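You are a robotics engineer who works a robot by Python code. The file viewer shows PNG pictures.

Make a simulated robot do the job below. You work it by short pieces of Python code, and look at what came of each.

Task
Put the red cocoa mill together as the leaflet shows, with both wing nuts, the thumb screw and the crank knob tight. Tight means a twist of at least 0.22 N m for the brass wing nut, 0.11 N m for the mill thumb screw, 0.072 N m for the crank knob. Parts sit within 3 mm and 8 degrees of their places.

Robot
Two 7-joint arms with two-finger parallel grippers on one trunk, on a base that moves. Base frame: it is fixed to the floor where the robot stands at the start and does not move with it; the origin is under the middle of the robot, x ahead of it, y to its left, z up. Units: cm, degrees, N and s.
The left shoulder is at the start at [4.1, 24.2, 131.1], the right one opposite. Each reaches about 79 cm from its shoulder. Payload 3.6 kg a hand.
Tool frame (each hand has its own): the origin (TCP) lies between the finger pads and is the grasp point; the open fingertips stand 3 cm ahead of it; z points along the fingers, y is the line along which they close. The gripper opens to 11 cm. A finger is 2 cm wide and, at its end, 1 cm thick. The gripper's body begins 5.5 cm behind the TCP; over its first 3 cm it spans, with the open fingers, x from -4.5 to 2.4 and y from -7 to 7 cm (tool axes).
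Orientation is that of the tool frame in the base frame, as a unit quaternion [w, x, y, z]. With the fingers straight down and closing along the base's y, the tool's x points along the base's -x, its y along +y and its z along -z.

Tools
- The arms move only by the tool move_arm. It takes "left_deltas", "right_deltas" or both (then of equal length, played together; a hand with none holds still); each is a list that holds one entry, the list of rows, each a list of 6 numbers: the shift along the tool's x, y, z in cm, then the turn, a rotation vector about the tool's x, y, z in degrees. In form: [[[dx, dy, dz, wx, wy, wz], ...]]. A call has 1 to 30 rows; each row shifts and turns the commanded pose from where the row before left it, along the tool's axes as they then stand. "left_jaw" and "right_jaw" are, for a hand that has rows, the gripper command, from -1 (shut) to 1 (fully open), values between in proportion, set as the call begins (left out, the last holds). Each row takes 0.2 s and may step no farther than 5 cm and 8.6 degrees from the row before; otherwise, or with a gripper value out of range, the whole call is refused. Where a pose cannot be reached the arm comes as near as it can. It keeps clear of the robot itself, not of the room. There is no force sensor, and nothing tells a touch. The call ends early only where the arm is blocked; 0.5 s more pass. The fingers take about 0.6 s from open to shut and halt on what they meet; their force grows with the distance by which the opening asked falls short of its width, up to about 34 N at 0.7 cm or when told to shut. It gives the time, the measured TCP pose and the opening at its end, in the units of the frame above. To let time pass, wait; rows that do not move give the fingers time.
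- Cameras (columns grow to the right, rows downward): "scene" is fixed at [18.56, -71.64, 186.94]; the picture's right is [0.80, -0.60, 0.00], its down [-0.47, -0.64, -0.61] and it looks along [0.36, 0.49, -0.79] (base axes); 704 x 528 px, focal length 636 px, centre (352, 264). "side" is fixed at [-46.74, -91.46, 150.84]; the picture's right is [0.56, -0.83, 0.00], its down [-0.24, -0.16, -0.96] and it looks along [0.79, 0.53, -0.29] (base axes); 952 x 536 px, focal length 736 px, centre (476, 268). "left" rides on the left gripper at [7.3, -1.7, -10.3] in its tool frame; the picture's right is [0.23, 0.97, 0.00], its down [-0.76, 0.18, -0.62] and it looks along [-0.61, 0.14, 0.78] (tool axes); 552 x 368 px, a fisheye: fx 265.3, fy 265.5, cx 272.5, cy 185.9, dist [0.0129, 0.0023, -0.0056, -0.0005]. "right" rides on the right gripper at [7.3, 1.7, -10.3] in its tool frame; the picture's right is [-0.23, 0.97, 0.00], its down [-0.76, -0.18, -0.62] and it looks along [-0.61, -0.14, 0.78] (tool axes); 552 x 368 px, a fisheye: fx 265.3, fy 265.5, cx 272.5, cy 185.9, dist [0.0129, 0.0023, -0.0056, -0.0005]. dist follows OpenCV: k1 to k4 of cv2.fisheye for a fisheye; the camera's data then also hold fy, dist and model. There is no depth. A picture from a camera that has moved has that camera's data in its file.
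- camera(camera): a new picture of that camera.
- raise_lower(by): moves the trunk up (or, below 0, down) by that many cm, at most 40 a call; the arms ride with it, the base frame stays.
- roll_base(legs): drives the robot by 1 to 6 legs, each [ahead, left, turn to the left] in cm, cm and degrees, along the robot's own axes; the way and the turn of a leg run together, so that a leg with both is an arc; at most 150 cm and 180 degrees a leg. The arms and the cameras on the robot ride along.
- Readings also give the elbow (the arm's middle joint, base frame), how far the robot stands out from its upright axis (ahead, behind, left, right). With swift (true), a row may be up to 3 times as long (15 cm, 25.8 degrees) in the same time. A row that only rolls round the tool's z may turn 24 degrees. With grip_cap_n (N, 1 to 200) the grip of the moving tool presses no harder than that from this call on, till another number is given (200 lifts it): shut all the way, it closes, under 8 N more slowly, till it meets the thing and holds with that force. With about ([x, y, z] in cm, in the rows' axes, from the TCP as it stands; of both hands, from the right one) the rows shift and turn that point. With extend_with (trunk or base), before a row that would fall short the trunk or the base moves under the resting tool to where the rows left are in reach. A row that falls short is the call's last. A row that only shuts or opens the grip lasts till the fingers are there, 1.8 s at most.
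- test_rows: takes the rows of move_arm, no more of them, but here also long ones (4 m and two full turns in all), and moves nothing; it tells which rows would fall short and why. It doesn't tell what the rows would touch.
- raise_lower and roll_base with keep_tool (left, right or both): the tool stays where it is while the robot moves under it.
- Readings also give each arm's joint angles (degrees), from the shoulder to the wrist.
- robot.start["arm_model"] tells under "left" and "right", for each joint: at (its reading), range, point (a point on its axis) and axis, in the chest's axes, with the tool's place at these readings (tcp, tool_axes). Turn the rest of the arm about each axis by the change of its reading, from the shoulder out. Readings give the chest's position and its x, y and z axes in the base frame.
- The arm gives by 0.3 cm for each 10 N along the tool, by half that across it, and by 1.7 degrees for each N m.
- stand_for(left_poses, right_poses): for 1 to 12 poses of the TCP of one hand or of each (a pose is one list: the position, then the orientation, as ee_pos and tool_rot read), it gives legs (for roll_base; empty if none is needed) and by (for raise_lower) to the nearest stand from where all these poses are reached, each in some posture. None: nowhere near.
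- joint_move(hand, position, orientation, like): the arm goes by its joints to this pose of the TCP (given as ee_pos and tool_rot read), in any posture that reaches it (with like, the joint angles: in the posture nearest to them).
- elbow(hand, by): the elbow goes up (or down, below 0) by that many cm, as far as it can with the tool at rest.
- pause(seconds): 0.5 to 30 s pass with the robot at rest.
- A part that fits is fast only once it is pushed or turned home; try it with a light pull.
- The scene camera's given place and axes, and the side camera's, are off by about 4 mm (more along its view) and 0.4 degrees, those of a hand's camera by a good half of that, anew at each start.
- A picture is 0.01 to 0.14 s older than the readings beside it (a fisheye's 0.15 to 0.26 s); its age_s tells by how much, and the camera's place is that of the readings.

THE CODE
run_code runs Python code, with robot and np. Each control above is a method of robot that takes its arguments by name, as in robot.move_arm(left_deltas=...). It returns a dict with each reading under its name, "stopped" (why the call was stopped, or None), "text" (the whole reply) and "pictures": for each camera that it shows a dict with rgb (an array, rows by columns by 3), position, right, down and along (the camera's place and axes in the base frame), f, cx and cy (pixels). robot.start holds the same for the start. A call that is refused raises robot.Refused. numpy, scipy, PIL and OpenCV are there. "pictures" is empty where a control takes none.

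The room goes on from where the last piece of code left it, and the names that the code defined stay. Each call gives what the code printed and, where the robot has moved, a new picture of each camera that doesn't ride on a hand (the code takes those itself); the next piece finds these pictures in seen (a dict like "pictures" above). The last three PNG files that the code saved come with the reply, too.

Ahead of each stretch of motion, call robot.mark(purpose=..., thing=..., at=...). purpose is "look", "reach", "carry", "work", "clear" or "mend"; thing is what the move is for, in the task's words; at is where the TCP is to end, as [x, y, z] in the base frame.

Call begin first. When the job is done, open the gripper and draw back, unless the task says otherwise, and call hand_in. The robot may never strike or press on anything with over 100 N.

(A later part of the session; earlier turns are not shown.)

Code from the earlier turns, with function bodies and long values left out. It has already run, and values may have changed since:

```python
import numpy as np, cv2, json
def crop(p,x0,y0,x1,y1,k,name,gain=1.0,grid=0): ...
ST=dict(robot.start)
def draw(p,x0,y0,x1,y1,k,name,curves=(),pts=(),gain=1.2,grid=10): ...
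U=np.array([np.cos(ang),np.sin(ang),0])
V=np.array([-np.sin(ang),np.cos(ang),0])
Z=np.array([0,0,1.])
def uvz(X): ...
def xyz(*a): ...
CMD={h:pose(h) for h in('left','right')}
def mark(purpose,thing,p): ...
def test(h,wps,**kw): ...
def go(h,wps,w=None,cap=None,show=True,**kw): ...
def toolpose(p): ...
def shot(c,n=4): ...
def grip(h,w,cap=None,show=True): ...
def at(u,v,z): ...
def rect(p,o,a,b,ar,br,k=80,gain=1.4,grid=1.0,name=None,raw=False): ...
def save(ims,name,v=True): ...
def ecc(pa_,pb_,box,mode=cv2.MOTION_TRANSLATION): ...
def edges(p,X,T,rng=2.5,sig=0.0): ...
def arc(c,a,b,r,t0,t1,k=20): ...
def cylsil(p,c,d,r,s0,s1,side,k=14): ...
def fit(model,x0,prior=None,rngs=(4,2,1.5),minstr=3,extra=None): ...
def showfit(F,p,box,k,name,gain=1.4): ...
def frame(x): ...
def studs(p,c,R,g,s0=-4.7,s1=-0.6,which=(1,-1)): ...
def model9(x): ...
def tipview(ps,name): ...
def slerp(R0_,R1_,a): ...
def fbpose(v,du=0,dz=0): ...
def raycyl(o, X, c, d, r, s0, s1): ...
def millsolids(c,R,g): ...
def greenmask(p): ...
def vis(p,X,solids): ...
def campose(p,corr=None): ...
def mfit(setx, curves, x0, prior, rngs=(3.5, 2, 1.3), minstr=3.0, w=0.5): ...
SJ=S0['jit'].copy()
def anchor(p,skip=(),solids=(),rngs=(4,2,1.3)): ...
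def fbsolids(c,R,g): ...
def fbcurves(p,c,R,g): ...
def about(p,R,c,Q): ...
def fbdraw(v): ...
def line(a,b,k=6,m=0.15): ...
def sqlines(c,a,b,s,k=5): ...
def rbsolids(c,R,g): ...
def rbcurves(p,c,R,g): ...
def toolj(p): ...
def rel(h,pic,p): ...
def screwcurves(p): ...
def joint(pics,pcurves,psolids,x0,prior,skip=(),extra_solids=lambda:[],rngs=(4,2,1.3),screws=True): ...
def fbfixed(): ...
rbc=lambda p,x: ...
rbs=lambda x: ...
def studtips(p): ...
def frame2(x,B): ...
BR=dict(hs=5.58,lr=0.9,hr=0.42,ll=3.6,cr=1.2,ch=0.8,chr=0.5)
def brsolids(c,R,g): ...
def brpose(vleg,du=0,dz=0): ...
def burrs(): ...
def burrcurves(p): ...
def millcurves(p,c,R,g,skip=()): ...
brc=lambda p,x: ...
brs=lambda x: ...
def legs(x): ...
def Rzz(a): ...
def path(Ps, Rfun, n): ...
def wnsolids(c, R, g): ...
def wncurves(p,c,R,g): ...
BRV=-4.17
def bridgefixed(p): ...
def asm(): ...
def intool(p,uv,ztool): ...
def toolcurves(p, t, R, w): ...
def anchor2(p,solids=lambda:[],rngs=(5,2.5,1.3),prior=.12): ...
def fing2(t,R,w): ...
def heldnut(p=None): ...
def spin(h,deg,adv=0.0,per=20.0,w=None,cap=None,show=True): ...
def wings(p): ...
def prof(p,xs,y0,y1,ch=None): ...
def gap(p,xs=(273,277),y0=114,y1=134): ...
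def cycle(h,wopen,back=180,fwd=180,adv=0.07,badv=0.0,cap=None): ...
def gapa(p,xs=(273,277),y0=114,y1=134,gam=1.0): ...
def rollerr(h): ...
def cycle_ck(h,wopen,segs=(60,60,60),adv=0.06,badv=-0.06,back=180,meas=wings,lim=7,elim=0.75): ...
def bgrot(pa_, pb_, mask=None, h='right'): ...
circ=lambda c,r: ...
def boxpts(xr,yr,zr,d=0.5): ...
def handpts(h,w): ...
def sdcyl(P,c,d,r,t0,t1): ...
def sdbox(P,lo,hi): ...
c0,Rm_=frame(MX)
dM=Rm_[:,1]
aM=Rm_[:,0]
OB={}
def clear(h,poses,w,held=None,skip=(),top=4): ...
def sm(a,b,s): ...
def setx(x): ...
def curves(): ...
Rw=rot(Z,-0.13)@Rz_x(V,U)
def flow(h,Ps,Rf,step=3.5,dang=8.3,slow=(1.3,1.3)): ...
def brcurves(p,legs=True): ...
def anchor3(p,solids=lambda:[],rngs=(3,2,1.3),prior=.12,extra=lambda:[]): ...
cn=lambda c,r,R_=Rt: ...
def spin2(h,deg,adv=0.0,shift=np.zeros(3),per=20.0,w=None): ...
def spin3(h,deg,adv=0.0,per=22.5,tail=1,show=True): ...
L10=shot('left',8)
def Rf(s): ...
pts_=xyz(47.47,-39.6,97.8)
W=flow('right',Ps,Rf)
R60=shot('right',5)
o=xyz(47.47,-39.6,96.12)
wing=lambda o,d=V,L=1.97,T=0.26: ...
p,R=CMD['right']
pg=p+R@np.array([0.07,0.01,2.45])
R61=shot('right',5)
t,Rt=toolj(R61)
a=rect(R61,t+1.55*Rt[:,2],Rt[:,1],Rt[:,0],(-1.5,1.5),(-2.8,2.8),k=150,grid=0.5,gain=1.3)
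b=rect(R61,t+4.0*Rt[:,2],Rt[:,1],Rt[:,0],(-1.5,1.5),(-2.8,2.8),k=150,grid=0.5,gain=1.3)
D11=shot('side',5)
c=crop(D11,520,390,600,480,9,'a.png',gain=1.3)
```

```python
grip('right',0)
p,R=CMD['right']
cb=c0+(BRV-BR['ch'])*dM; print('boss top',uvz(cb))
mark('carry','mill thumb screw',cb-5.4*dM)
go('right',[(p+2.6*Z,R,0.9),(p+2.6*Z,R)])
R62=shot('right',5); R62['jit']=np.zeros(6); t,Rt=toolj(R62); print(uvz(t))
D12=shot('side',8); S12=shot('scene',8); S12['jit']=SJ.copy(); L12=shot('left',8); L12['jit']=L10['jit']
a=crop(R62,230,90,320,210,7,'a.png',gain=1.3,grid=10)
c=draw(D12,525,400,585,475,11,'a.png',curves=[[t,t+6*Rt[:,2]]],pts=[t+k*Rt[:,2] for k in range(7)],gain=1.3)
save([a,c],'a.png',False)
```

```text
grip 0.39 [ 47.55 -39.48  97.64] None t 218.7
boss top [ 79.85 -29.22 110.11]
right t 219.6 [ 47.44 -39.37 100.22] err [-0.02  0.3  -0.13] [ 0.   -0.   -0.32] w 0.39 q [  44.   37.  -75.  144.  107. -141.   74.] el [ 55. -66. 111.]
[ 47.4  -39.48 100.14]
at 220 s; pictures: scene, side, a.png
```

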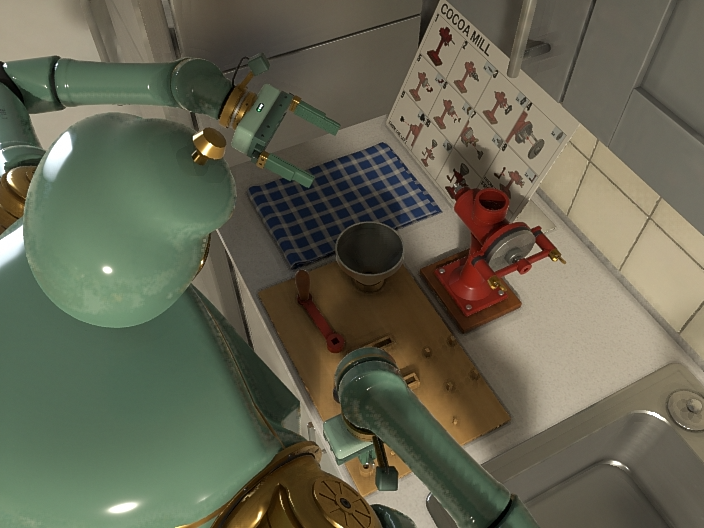

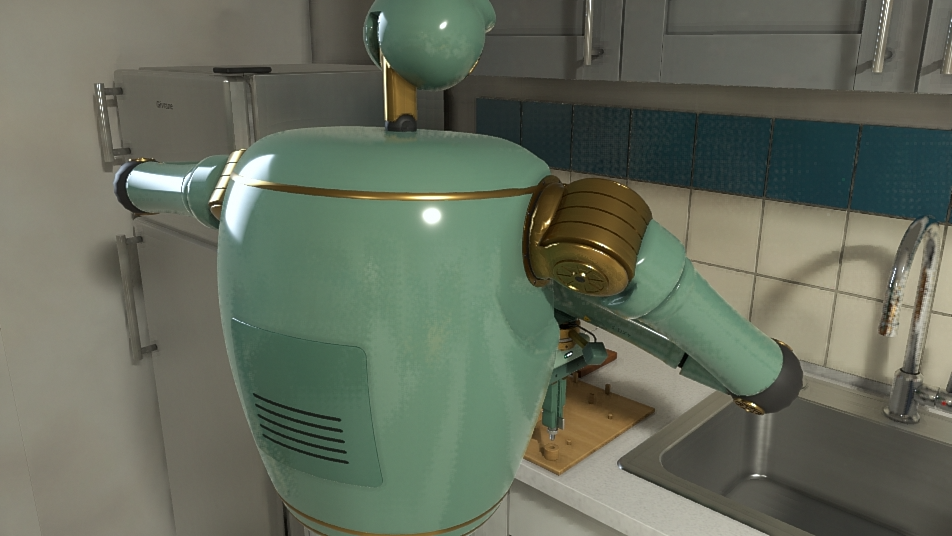

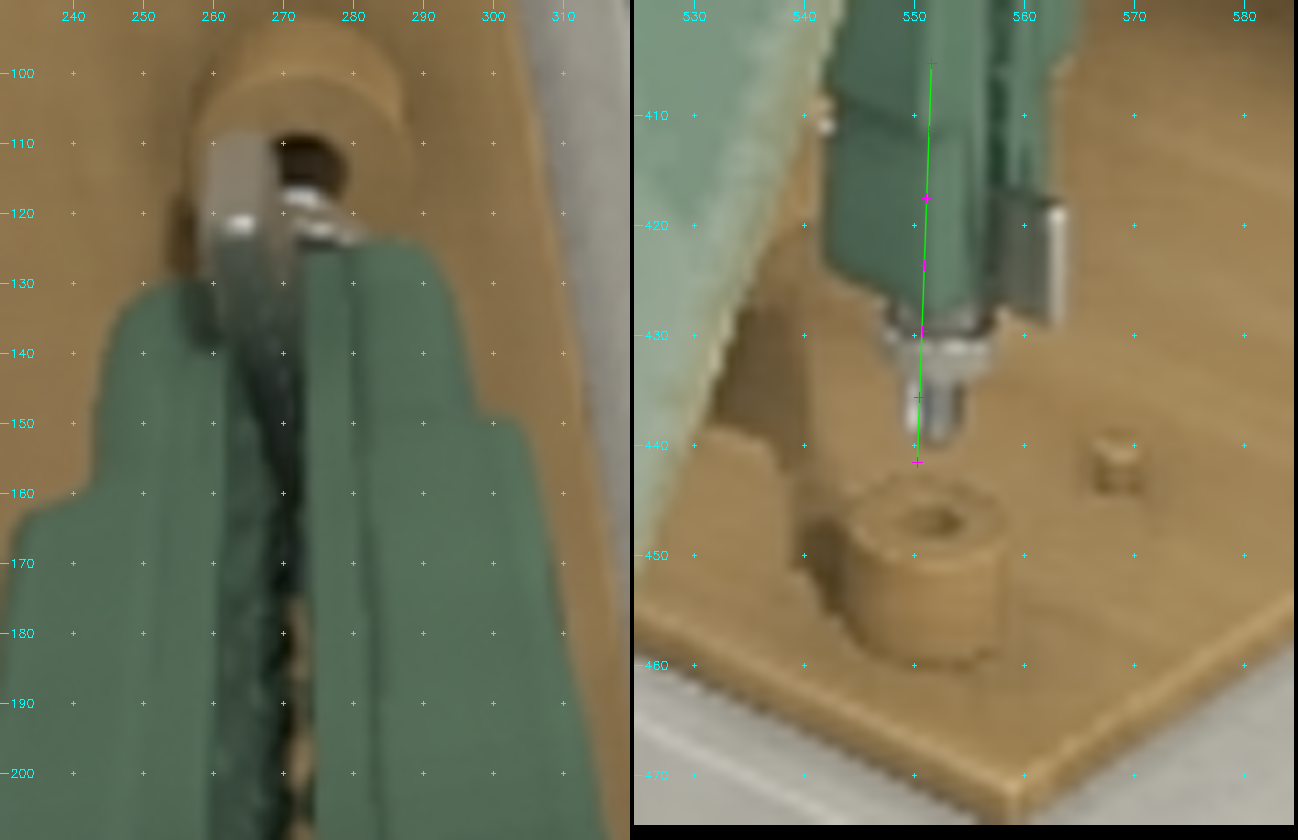

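```python
p0,R0_=CMD['right']
preT=cb-(5.55+1.0)*dM-0.1*Z
Ps=[p0,p0+4*U+0.1*Z,xyz(62,-41,103.5),xyz(74,-41,108.5),preT-2.2*dM,preT]
Rw90=Rw@Rzz(90)
def Rf(s):
    a=np.clip((s-0.17)/0.68,0,1); b=np.clip((s-0.17)/0.72,0,1)
    return slerp(R0_,Rw90,a)@Rzz(-90*b)
W=flow('right',Ps,Rf); print(len(W))
heldT=np.vstack([boxpts((-2,2),(-.3,.3),(1.4,3.2),.4),boxpts((-.85,.85),(-.85,.85),(3.2,4.25),.4),boxpts((-.4,.4),(-.4,.4),(4.2,5.55),.4)])
OB.pop('thumb'); OB['holder']=[(xyz(47.47,-39.6,91.7),Z,1.15,0,1.85)]; OB['pegs']=[(xyz(u,v,91.7),Z,.6,0,h) for u,v,h in((52.2,-39.4,1.2),(63.4,-39.45,1.2),(66.5,-36,3),(69.8,-36,3),(66.5,-26,3),(69.8,-26,3))]
cl=clear('right',W[:-2],0.4,held=heldT,top=4); print(cl); tx=test('right',W,dang=8.55); print(tx)
if cl[0][0][0]>0.9 and 'every' in tx:
    go('right',W+[W[-1]],dang=8.55)
    R63=shot('right',5); crop(R63,130,20,430,260,3.5,'a.png',gain=1.4,grid=20)
```

```text
20
[((1.28, 0), ('held', 'holder')), ((2.04, 1), ('held', 'pegs')), ((3.12, 0), ('held', 'board')), ((3.44, 17), ('held', 'nut2'))]
every row is in reach
right t 224.1 [ 79.9  -35.59 110.07] err [0.07 0.18 0.05] [-0.26  0.14 -0.27] w 0.39 q [  32.    9.   10.   75.  125. -105. -132.] el [ 51. -56. 106.]
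at 224 s; pictures: scene, side, a.png
```

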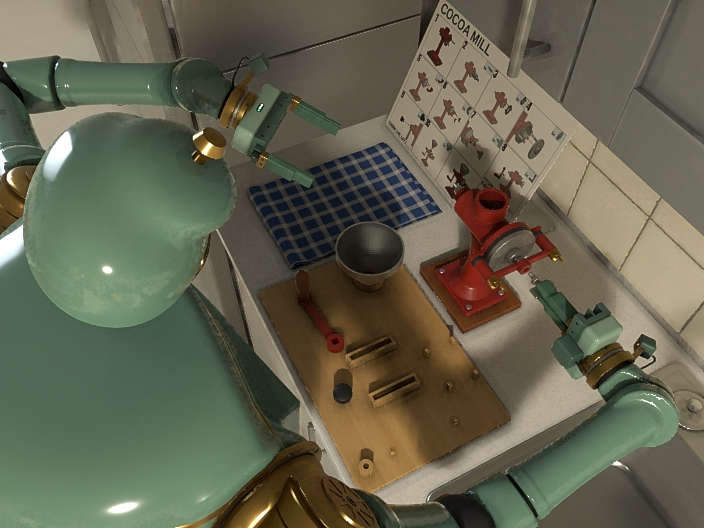

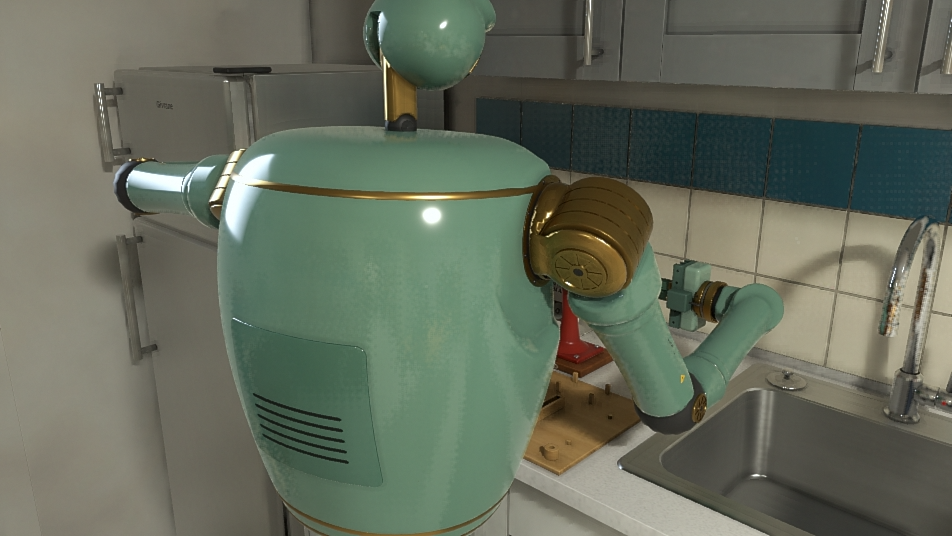

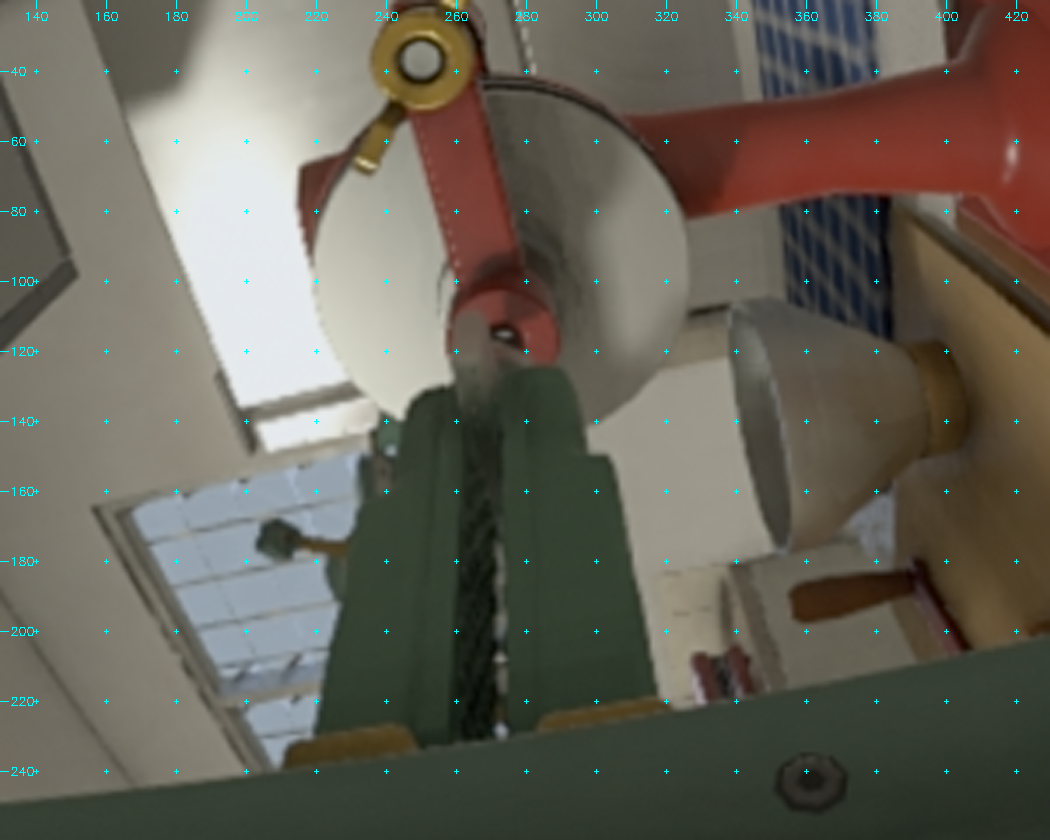

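```python
def heldts(p):
    t,R=toolpose(p); return [(t+4.25*R[:,2],R[:,2],0.9,-1.1,0),(t+4.2*R[:,2],R[:,2],0.42,0,1.4),(t+2.3*R[:,2],R[:,0],0.75,-2.1,2.1)]
def nutsol(): return [(c0+s*5.6*aM,dM,0.88,-5.3,-4.1) for s in(1,-1)]
F=anchor2(R63,lambda:heldts(R63)+nutsol())
a=showfit(F,R63,np.array([195,10,440,160]),4,'a.png')
t,Rt=toolj(R63); cn=lambda c,r,R_=Rt: arc(c,R_[:,0],R_[:,1],r,0,360,40)[0]
b=draw(R63,245,90,300,145,11,'a.png',curves=[cn(t+4.0*Rt[:,2],0.85),cn(t+5.5*Rt[:,2],0.39),cn(cb,0.42)],gain=1.4)
save([a,b],'a.png',False)
L13=shot('left',6); F=anchor2(L13,prior=.3); S13=shot('scene',8); S13['jit']=SJ.copy()
ax=[cb-6*dM,cb+dM]
cv=[ax,cn(cb,0.42),cn(cb,1.09),cn(t+5.5*Rt[:,2],0.39),cn(t+4.2*Rt[:,2],0.85)]
c=draw(L13,290,5,350,55,12,'b.png',curves=cv,gain=1.4)
d=draw(S13,505,252,555,302,14,'b.png',curves=cv,gain=1.4)
save([c,d],'c.png',False)
```

```text
anchor right [-0.21  0.05  0.04  0.06  0.21  0.02] [0.03 0.04 0.03 0.09 0.08 0.08] tool [ 79.83 -35.6  110.21] z [ 0.44 57.3  -0.43]
anchor left [ 0.1   0.14 -0.09 -0.06 -0.04  0.02] [0.07 0.07 0.05 0.09 0.09 0.08] tool [ 57.81   0.12 120.17] z [ 37.46 -37.57 -21.65]
at 224 s; pictures: a.png, b.png, c.png
```

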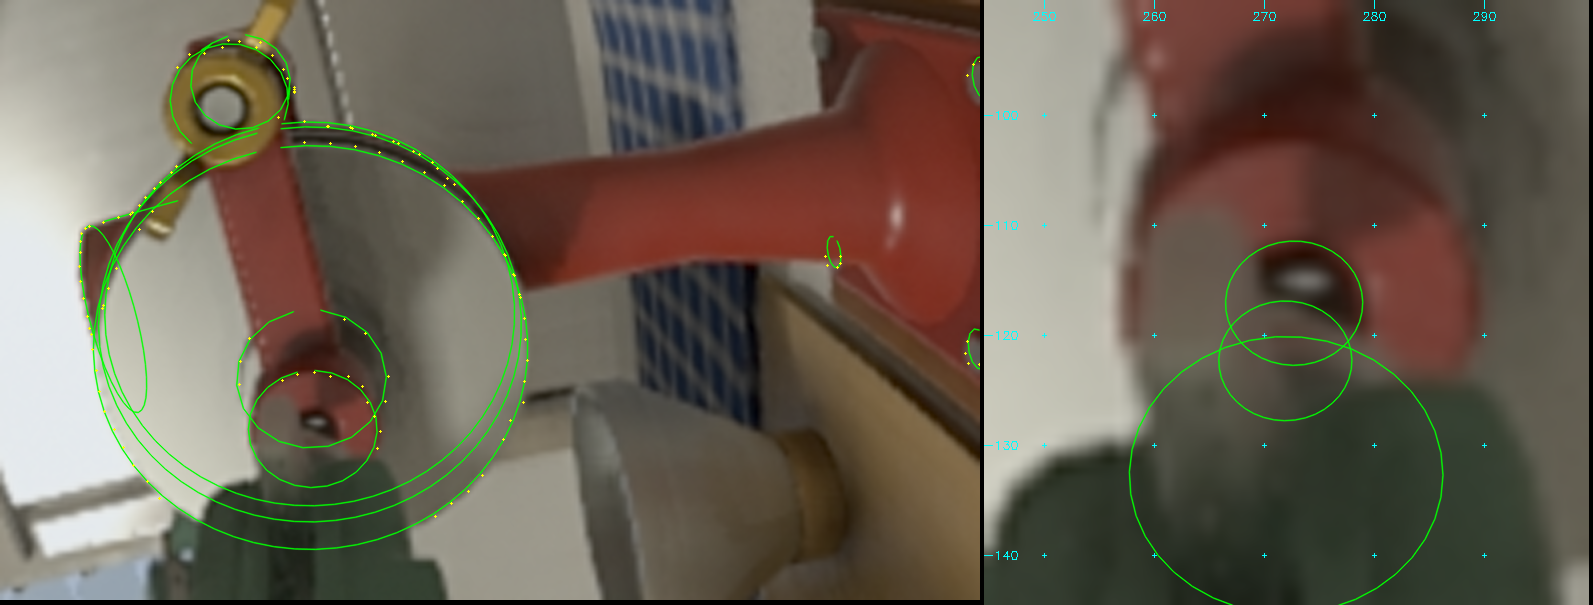

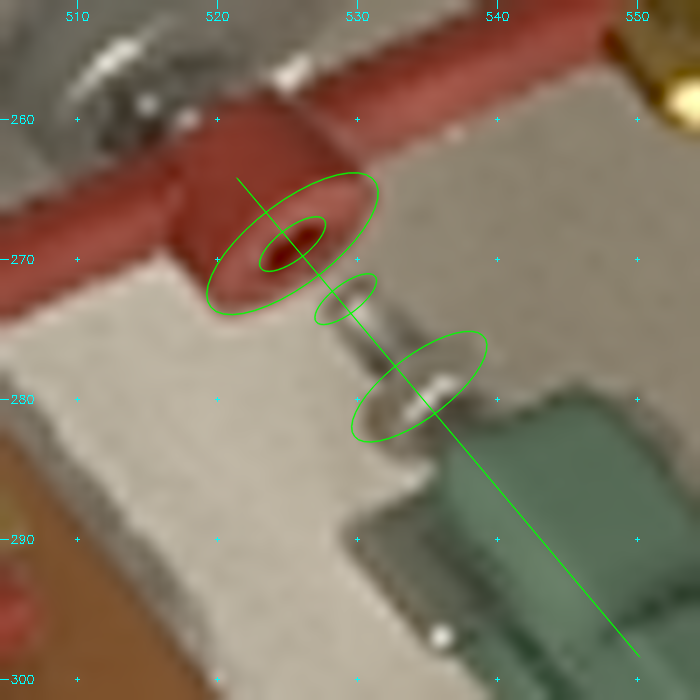

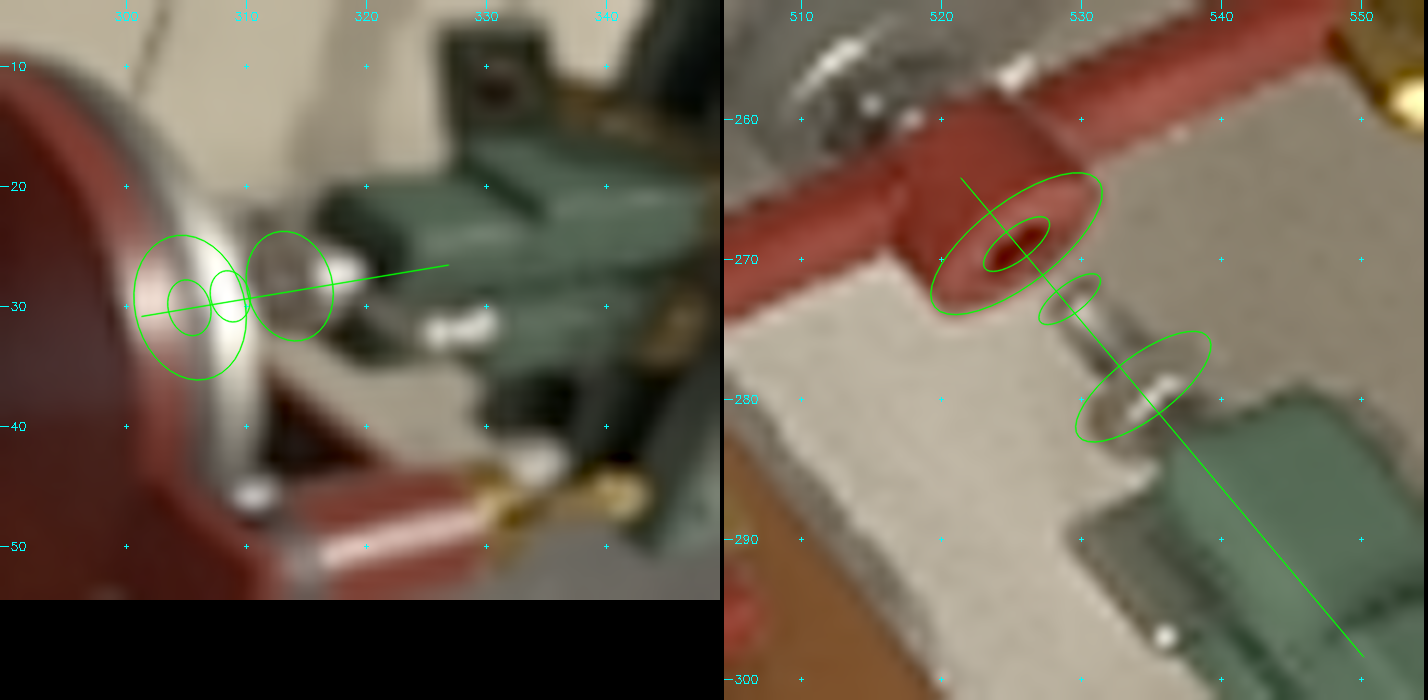

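```python
p,R=CMD['right']
pc=p+1.45*dM-0.05*Z-0.01*U
mark('work','mill thumb screw',pc)
go('right',[(pc-0.75*dM,R,0.7),(pc,R,0.3),(pc,R)])
def tsdepth(q):
    F=anchor2(q,lambda:heldts(q)+nutsol()); t,Rt=toolj(q); tip=t+5.5*Rt[:,2]; print('tip in',round((tip-cb)@dM,2),'off',uvz(tip-cb-((tip-cb)@dM)*dM)); return F
R64=shot('right',5); F=tsdepth(R64)
S14=shot('scene',8); S14['jit']=SJ.copy()
t,Rt=toolj(R64)
d=draw(S14,505,252,555,302,14,'b.png',curves=[cn(cb,1.09),cn(t+4.2*Rt[:,2],0.85)],gain=1.4)
save([crop(R64,240,90,305,150,11,'b.png',gain=1.4),d],'b.png',False)
```

```text
right t 225.4 [ 79.76 -34.04 109.87] err [-0.06  0.28 -0.1 ] [-0.26  0.22 -0.03] w 0.39 q [  33.    8.    9.   74.  124. -104. -133.] el [ 51. -55. 106.]
anchor right [-0.17  0.28 -0.3   0.12  0.16  0.11] [0.03 0.04 0.03 0.09 0.08 0.07] tool [ 79.78 -34.36 110.07] z [ 0.31 57.3  -0.31]
tip in 0.36 off [-0.04 -0.   -0.07]
at 225 s; pictures: scene, side, b.png
```

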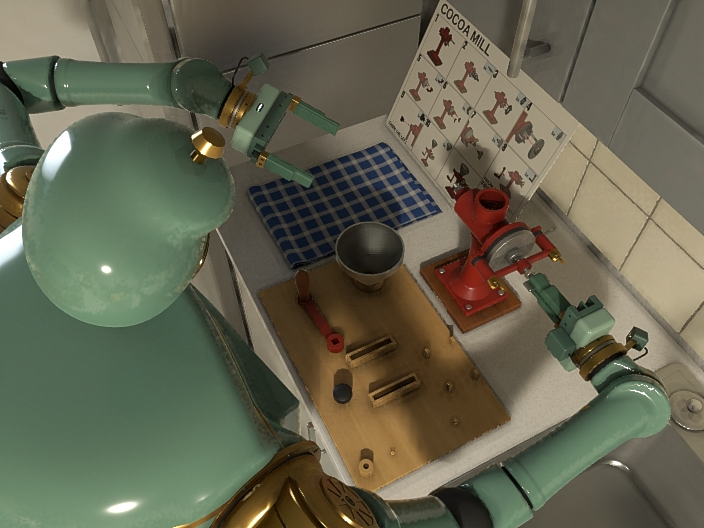

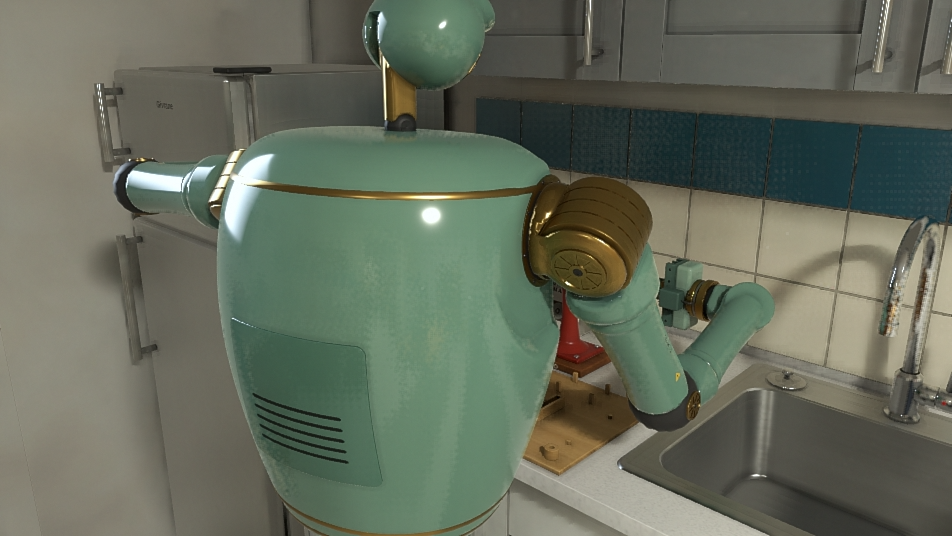

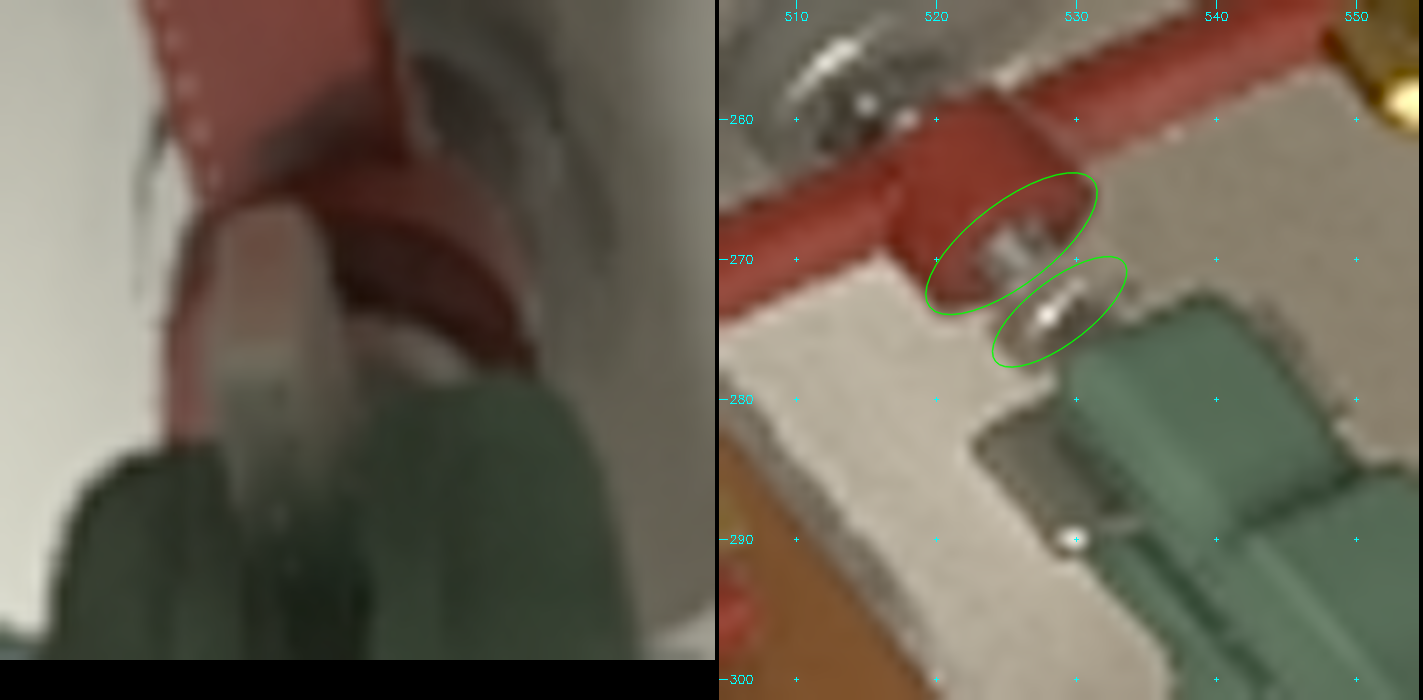

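```python
spin3('right',180,adv=0.6,tail=1)
R65=shot('right',5); F=tsdepth(R65)
S15=shot('scene',8); S15['jit']=SJ.copy()
d=draw(S15,505,252,555,302,14,'b.png',curves=[cn(cb,1.09)],gain=1.4)
save([crop(R65,240,90,305,150,11,'b.png',gain=1.4),d],'b.png',False)
```

```text
spin 180 t 227.4 [ 79.96 -33.84 109.88] err [ 0.14 -0.12 -0.09] 0.48 w 0.39 q [ 36.  30. -26.  74. 145. -73.  27.]
anchor right [ 0.08  0.03 -0.11 -0.17  0.08 -0.11] [0.03 0.04 0.03 0.1  0.09 0.09] tool [ 79.9  -33.94 110.13] z [ 0.49 57.3  -0.07]
tip in 0.78 off [ 0.1  -0.    0.01]
at 227 s; pictures: scene, side, b.png
```

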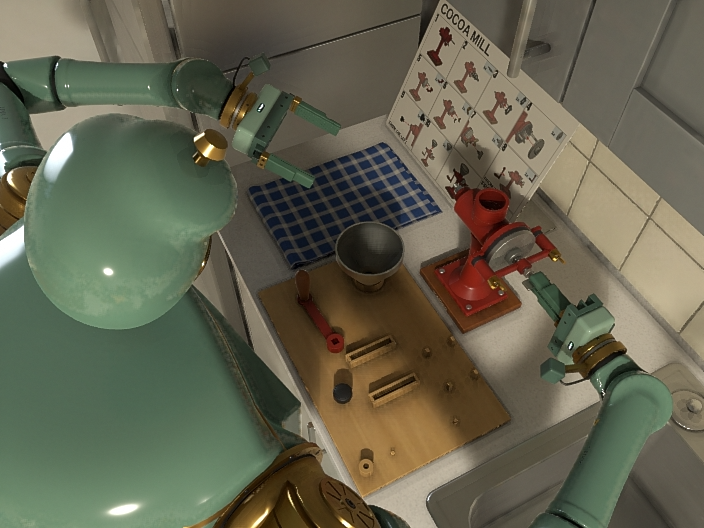

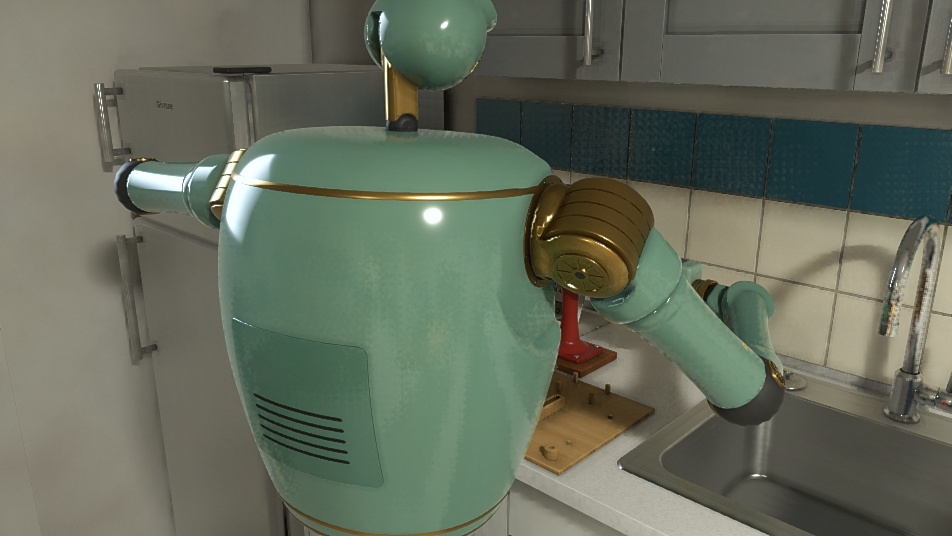

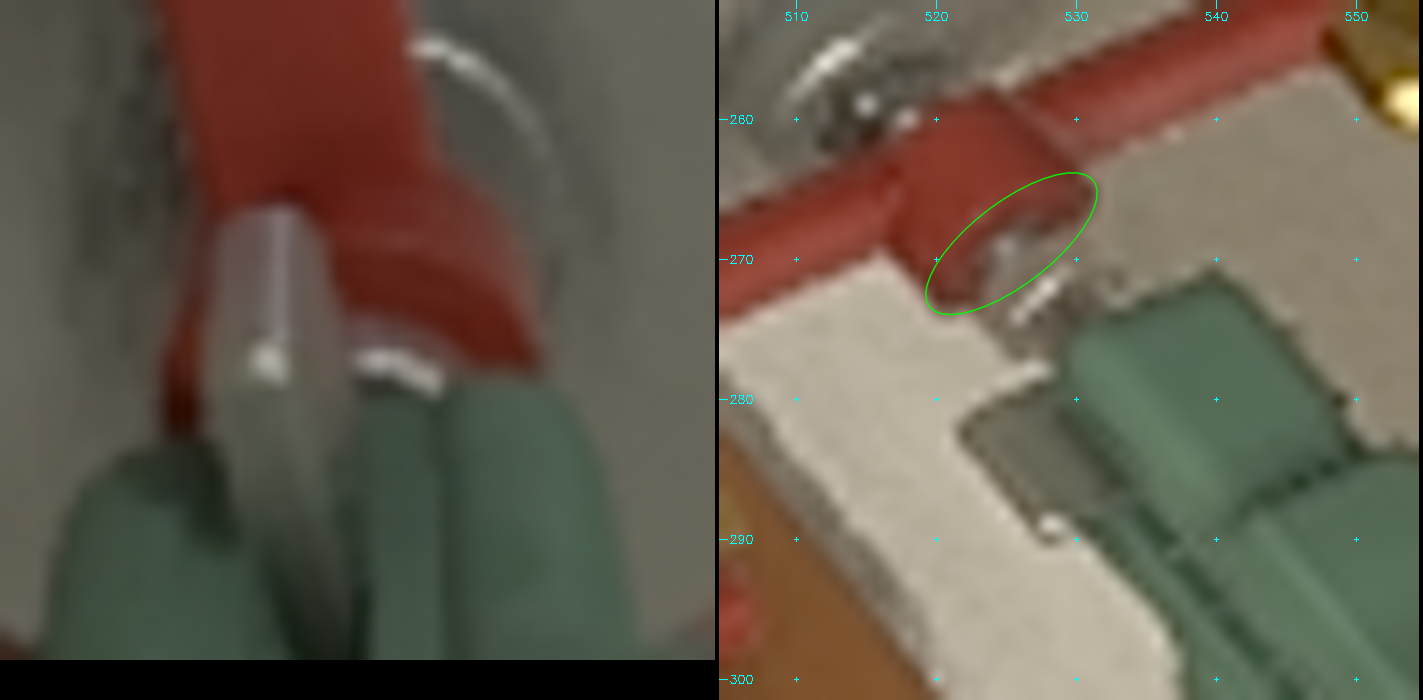

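```python
spin3('right',135,adv=0.0,tail=1)
R66=shot('right',5); F=tsdepth(R66); S16=shot('scene',8); S16['jit']=SJ.copy()
grip('right',4.9); 
R67=shot('right',5); S17=shot('scene',8); S17['jit']=SJ.copy()
save([crop(q,505,252,555,302,12,'b.png',gain=1.4) for q in (S16,S17)]+[crop(R67,235,90,315,190,6,'b.png',gain=1.4)],'b.png',False)
```

```text
spin 135 t 229.1 [ 79.83 -33.72 109.95] err [ 0.    0.   -0.02] 0.04 w 0.39 q [ 40.  35. -37.  74. 154. -67. 155.]
anchor right [-0.17 -0.04 -0.11  0.01  0.26  0.12] [0.03 0.03 0.02 0.08 0.08 0.07] tool [ 79.77 -33.86 110.03] z [ 0.23 57.3  -0.39]
tip in 0.86 off [-0.05 -0.   -0.12]
grip 4.93 [ 79.8  -33.45 109.91] None t 229.8
at 230 s; pictures: scene, side, b.png
```

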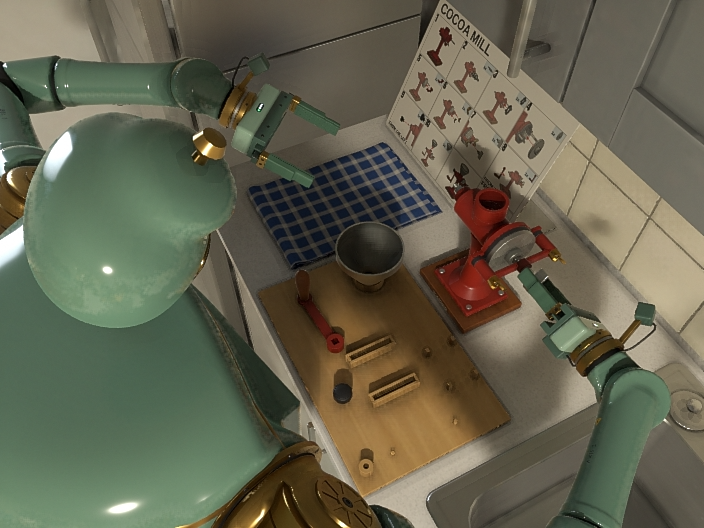

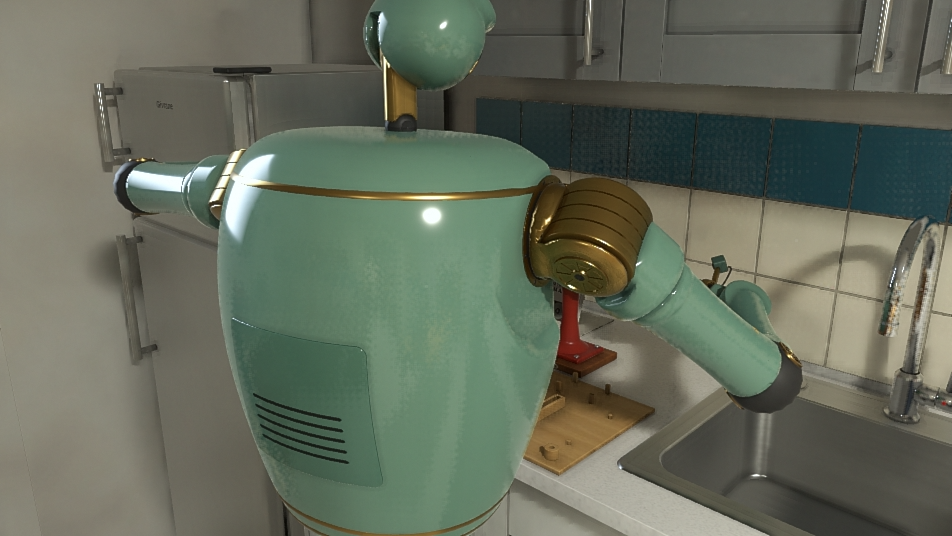

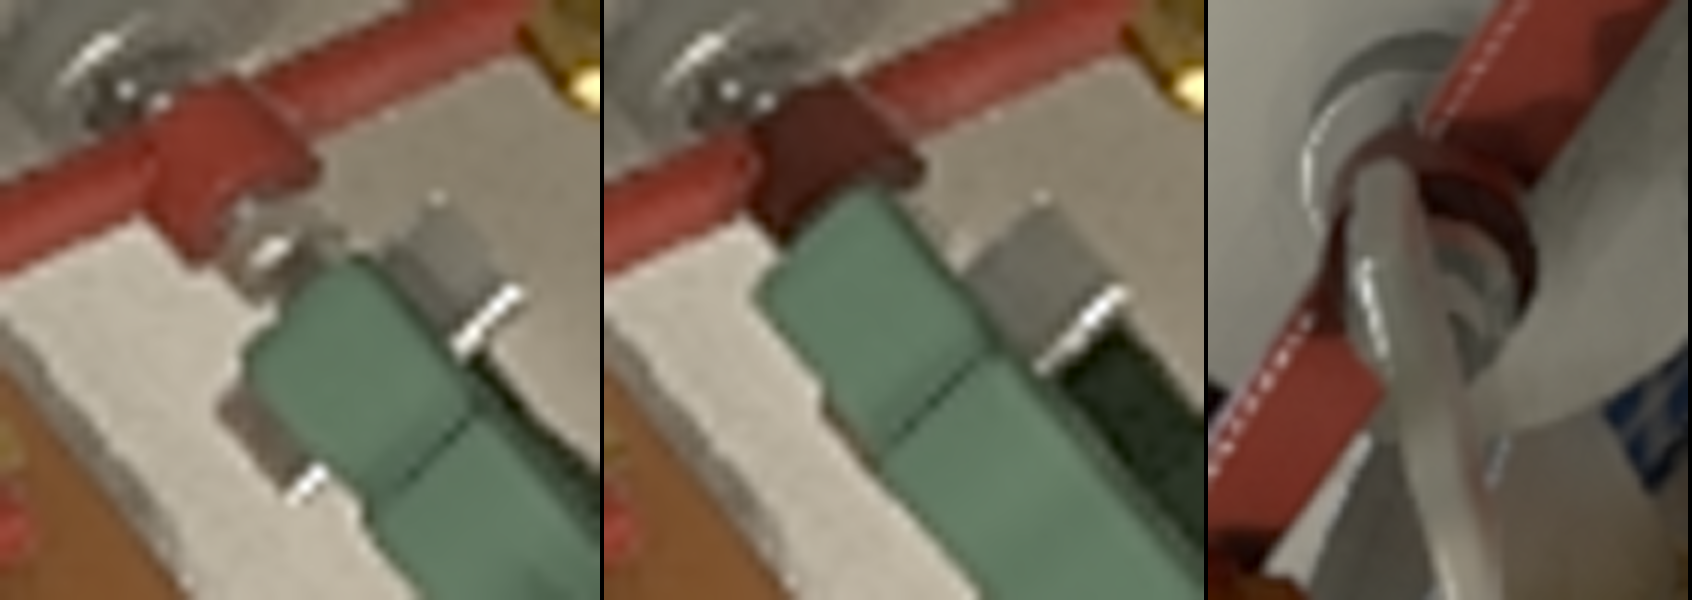

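```python
TS=[S16]; TR=[R66]
def tsadv(q): 
    c,w=ecc(S16,q,(537,266,550,283)); return c,np.round(w,2),round(float(-(w@np.array([4.1,4.9]))/40.8),3)
for i in range(3):
    if i: grip('right',4.9,show=False)
    spin3('right',-180,adv=-0.3 if i==0 else 0,tail=0,show=False); grip('right',0,show=False)
    spin3('right',180,adv=0.06,tail=0); q=shot('scene',6); TS.append(q); TR.append(shot('right',3)); print(tsadv(q))
    if ST['right_gripper_width']>0.5 or rollerr('right')<-0.6: break
save([crop(q,505,252,555,302,9,'b.png',gain=1.4) for q in TS],'b.png',False)
```

```text
spin 180 t 234.9 [ 79.84 -33.72 110.  ] err [0.02 0.23 0.03] 0.17 w 0.37 q [ 40.  36. -37.  74. 155. -66. 154.]
Traceback (most recent call last):
  File "code124", line 8, in <module>
    spin3('right',180,adv=0.06,tail=0); q=shot('scene',6); TS.append(q); TR.append(shot('right',3)); print(tsadv(q))
                                                                                                           ~~~~~^^^
  File "code124", line 4, in tsadv
    c,w=ecc(S16,q,(537,266,550,283)); return c,np.round(w,2),round(float(-(w@np.array([4.1,4.9]))/40.8),3)
        ~~~^^^^^^^^^^^^^^^^^^^^^^^^^
  File "code35", line 6, in ecc
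    c,w=cv2.findTransformECC(a,b,np.eye(2,3,dtype=np.float32),mode,(3,100,1e-6),None,1); return round(c,2),w[:,2]
        ~~~~~~~~~~~~~~~~~~~~^^^^^^^^^^^^^^^^^^^^^^^^^^^^^^^^^^^^^^^^^^^^^^^^^^^^^^^^^^^
cv2.error: OpenCV(4.12.0) /io/opencv/modules/video/src/ecc.cpp:589: error: (-7:Iterations do not converge) The algorithm stopped before its convergence. The correlation is going to be minimized. Images may be uncorrelated or non-overlapped in function 'findTransformECC'
at 235 s; pictures: scene, side
```

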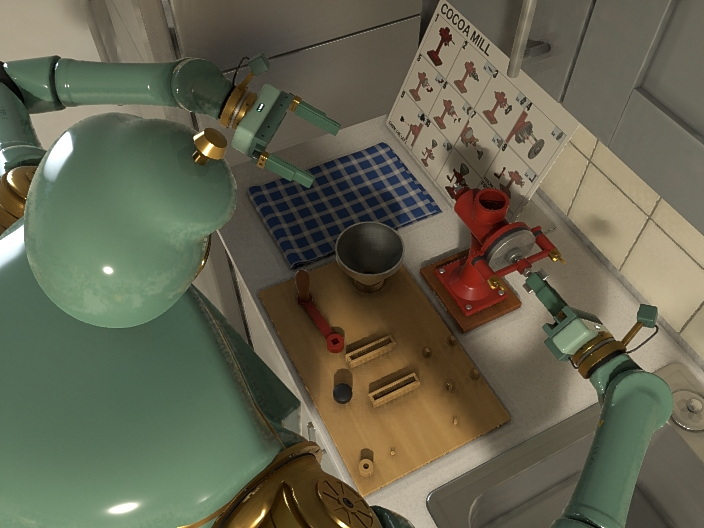

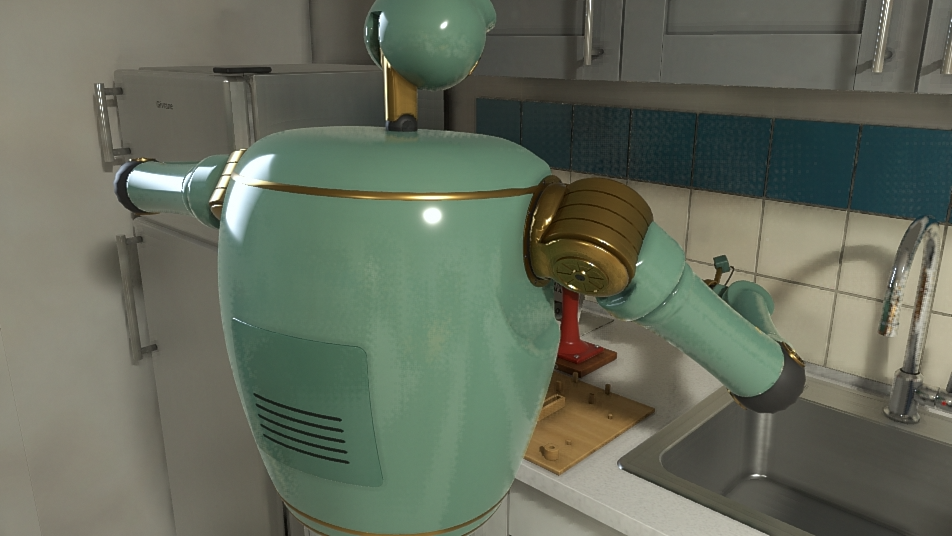

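```python
save([crop(q,505,252,555,302,14,'b.png',gain=1.4,grid=10) for q in TS],'b.png',False)
save([crop(q,240,90,305,150,11,'c.png',gain=1.4,grid=10) for q in TR],'c.png',False)
```

```text
at 235 s; pictures: b.png, c.png
```

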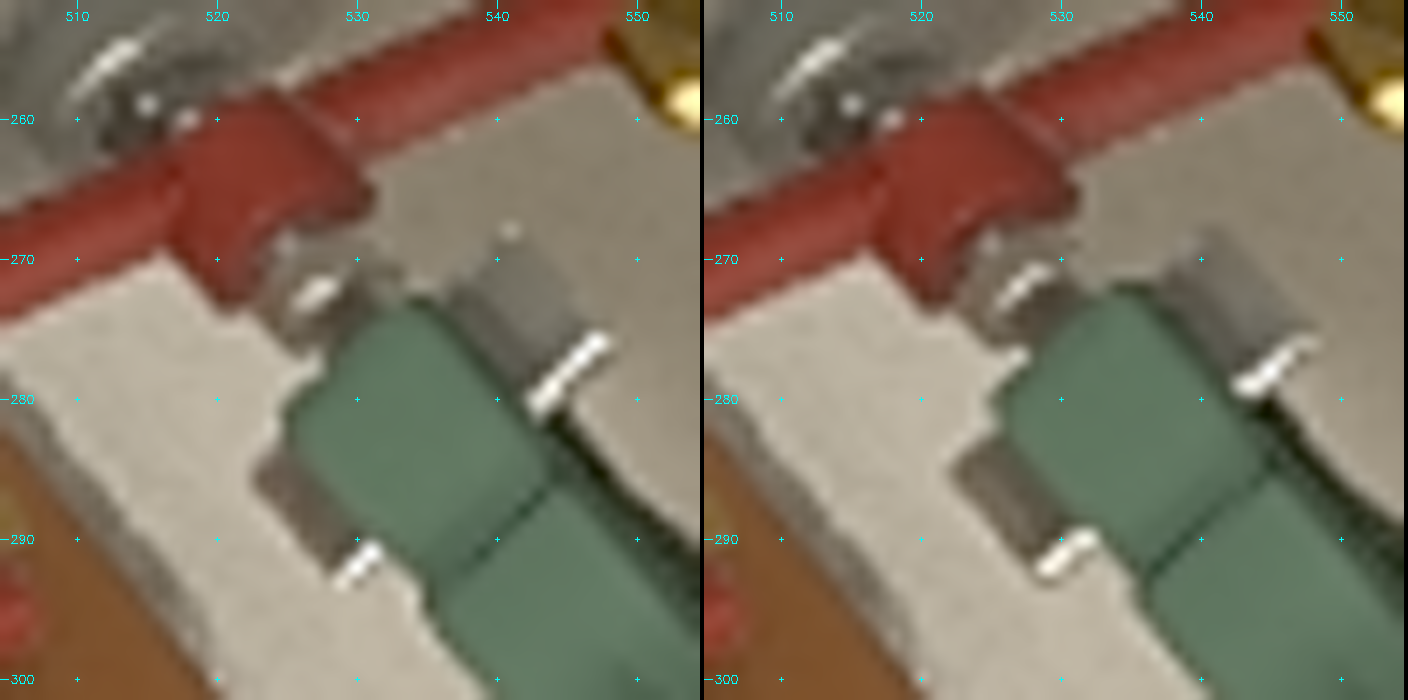

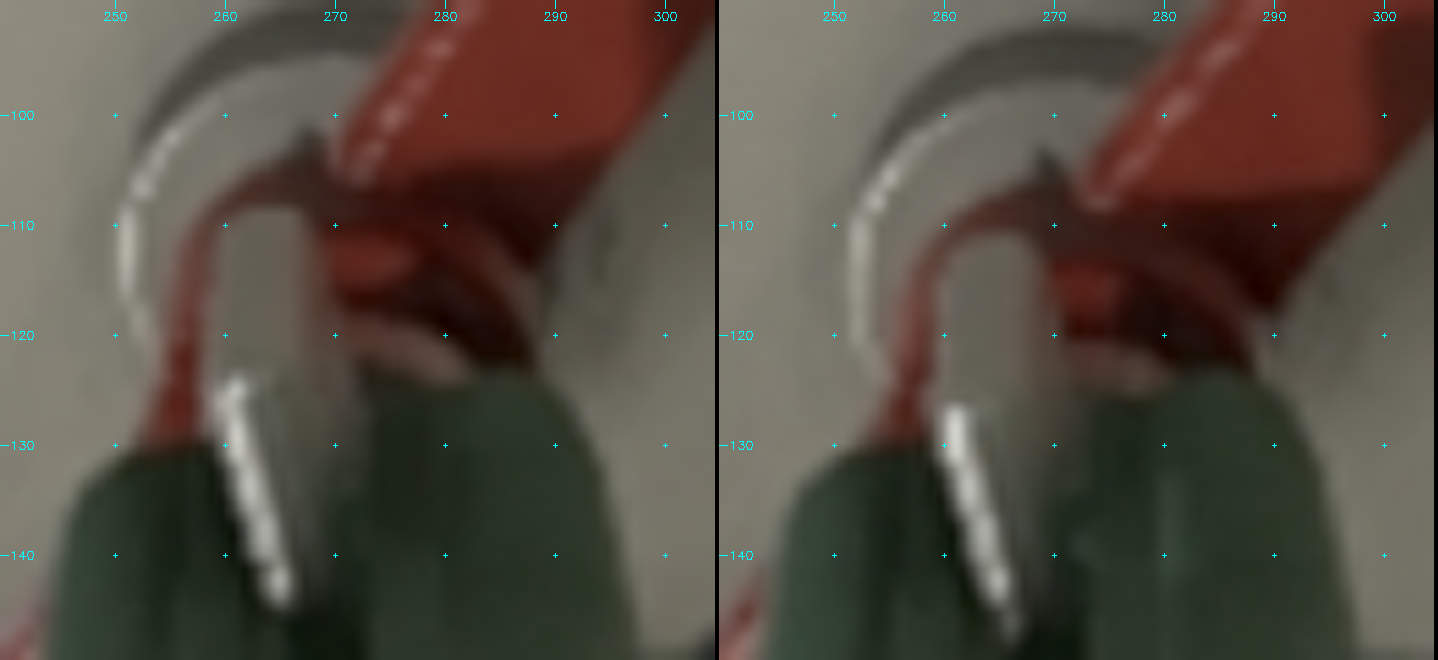

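```python
for i in range(3):
    grip('right',4.9,show=False)
    spin3('right',-180,adv=-0.08 if i==0 else 0,tail=0,show=False); grip('right',0,show=False)
    spin3('right',180,adv=0.06,tail=0); TS.append(shot('scene',6)); TR.append(shot('right',3))
    if ST['right_gripper_width']>0.5 or rollerr('right')<-0.6: break
save([crop(q,510,255,550,297,9,'b.png',gain=1.4) for q in TS],'b.png',False)
save([crop(q,245,95,300,150,6,'c.png',gain=1.6) for q in TR],'c.png',False)
```

```text
spin 180 t 240.7 [ 79.99 -33.66 109.92] err [ 0.17  0.32 -0.05] 0.2 w 0.39 q [ 40.  35. -36.  74. 154. -68. 155.]
spin 180 t 246.8 [ 80.02 -33.54 109.93] err [ 0.2   0.38 -0.04] 0.13 w 0.37 q [ 40.  35. -36.  74. 154. -67. 155.]
spin 180 t 253.3 [ 79.88 -33.49 109.85] err [ 0.06  0.36 -0.12] 0.01 w 0.36 q [ 40.  35. -36.  74. 153. -67. 155.]
at 253 s; pictures: scene, side, b.png, c.png
```

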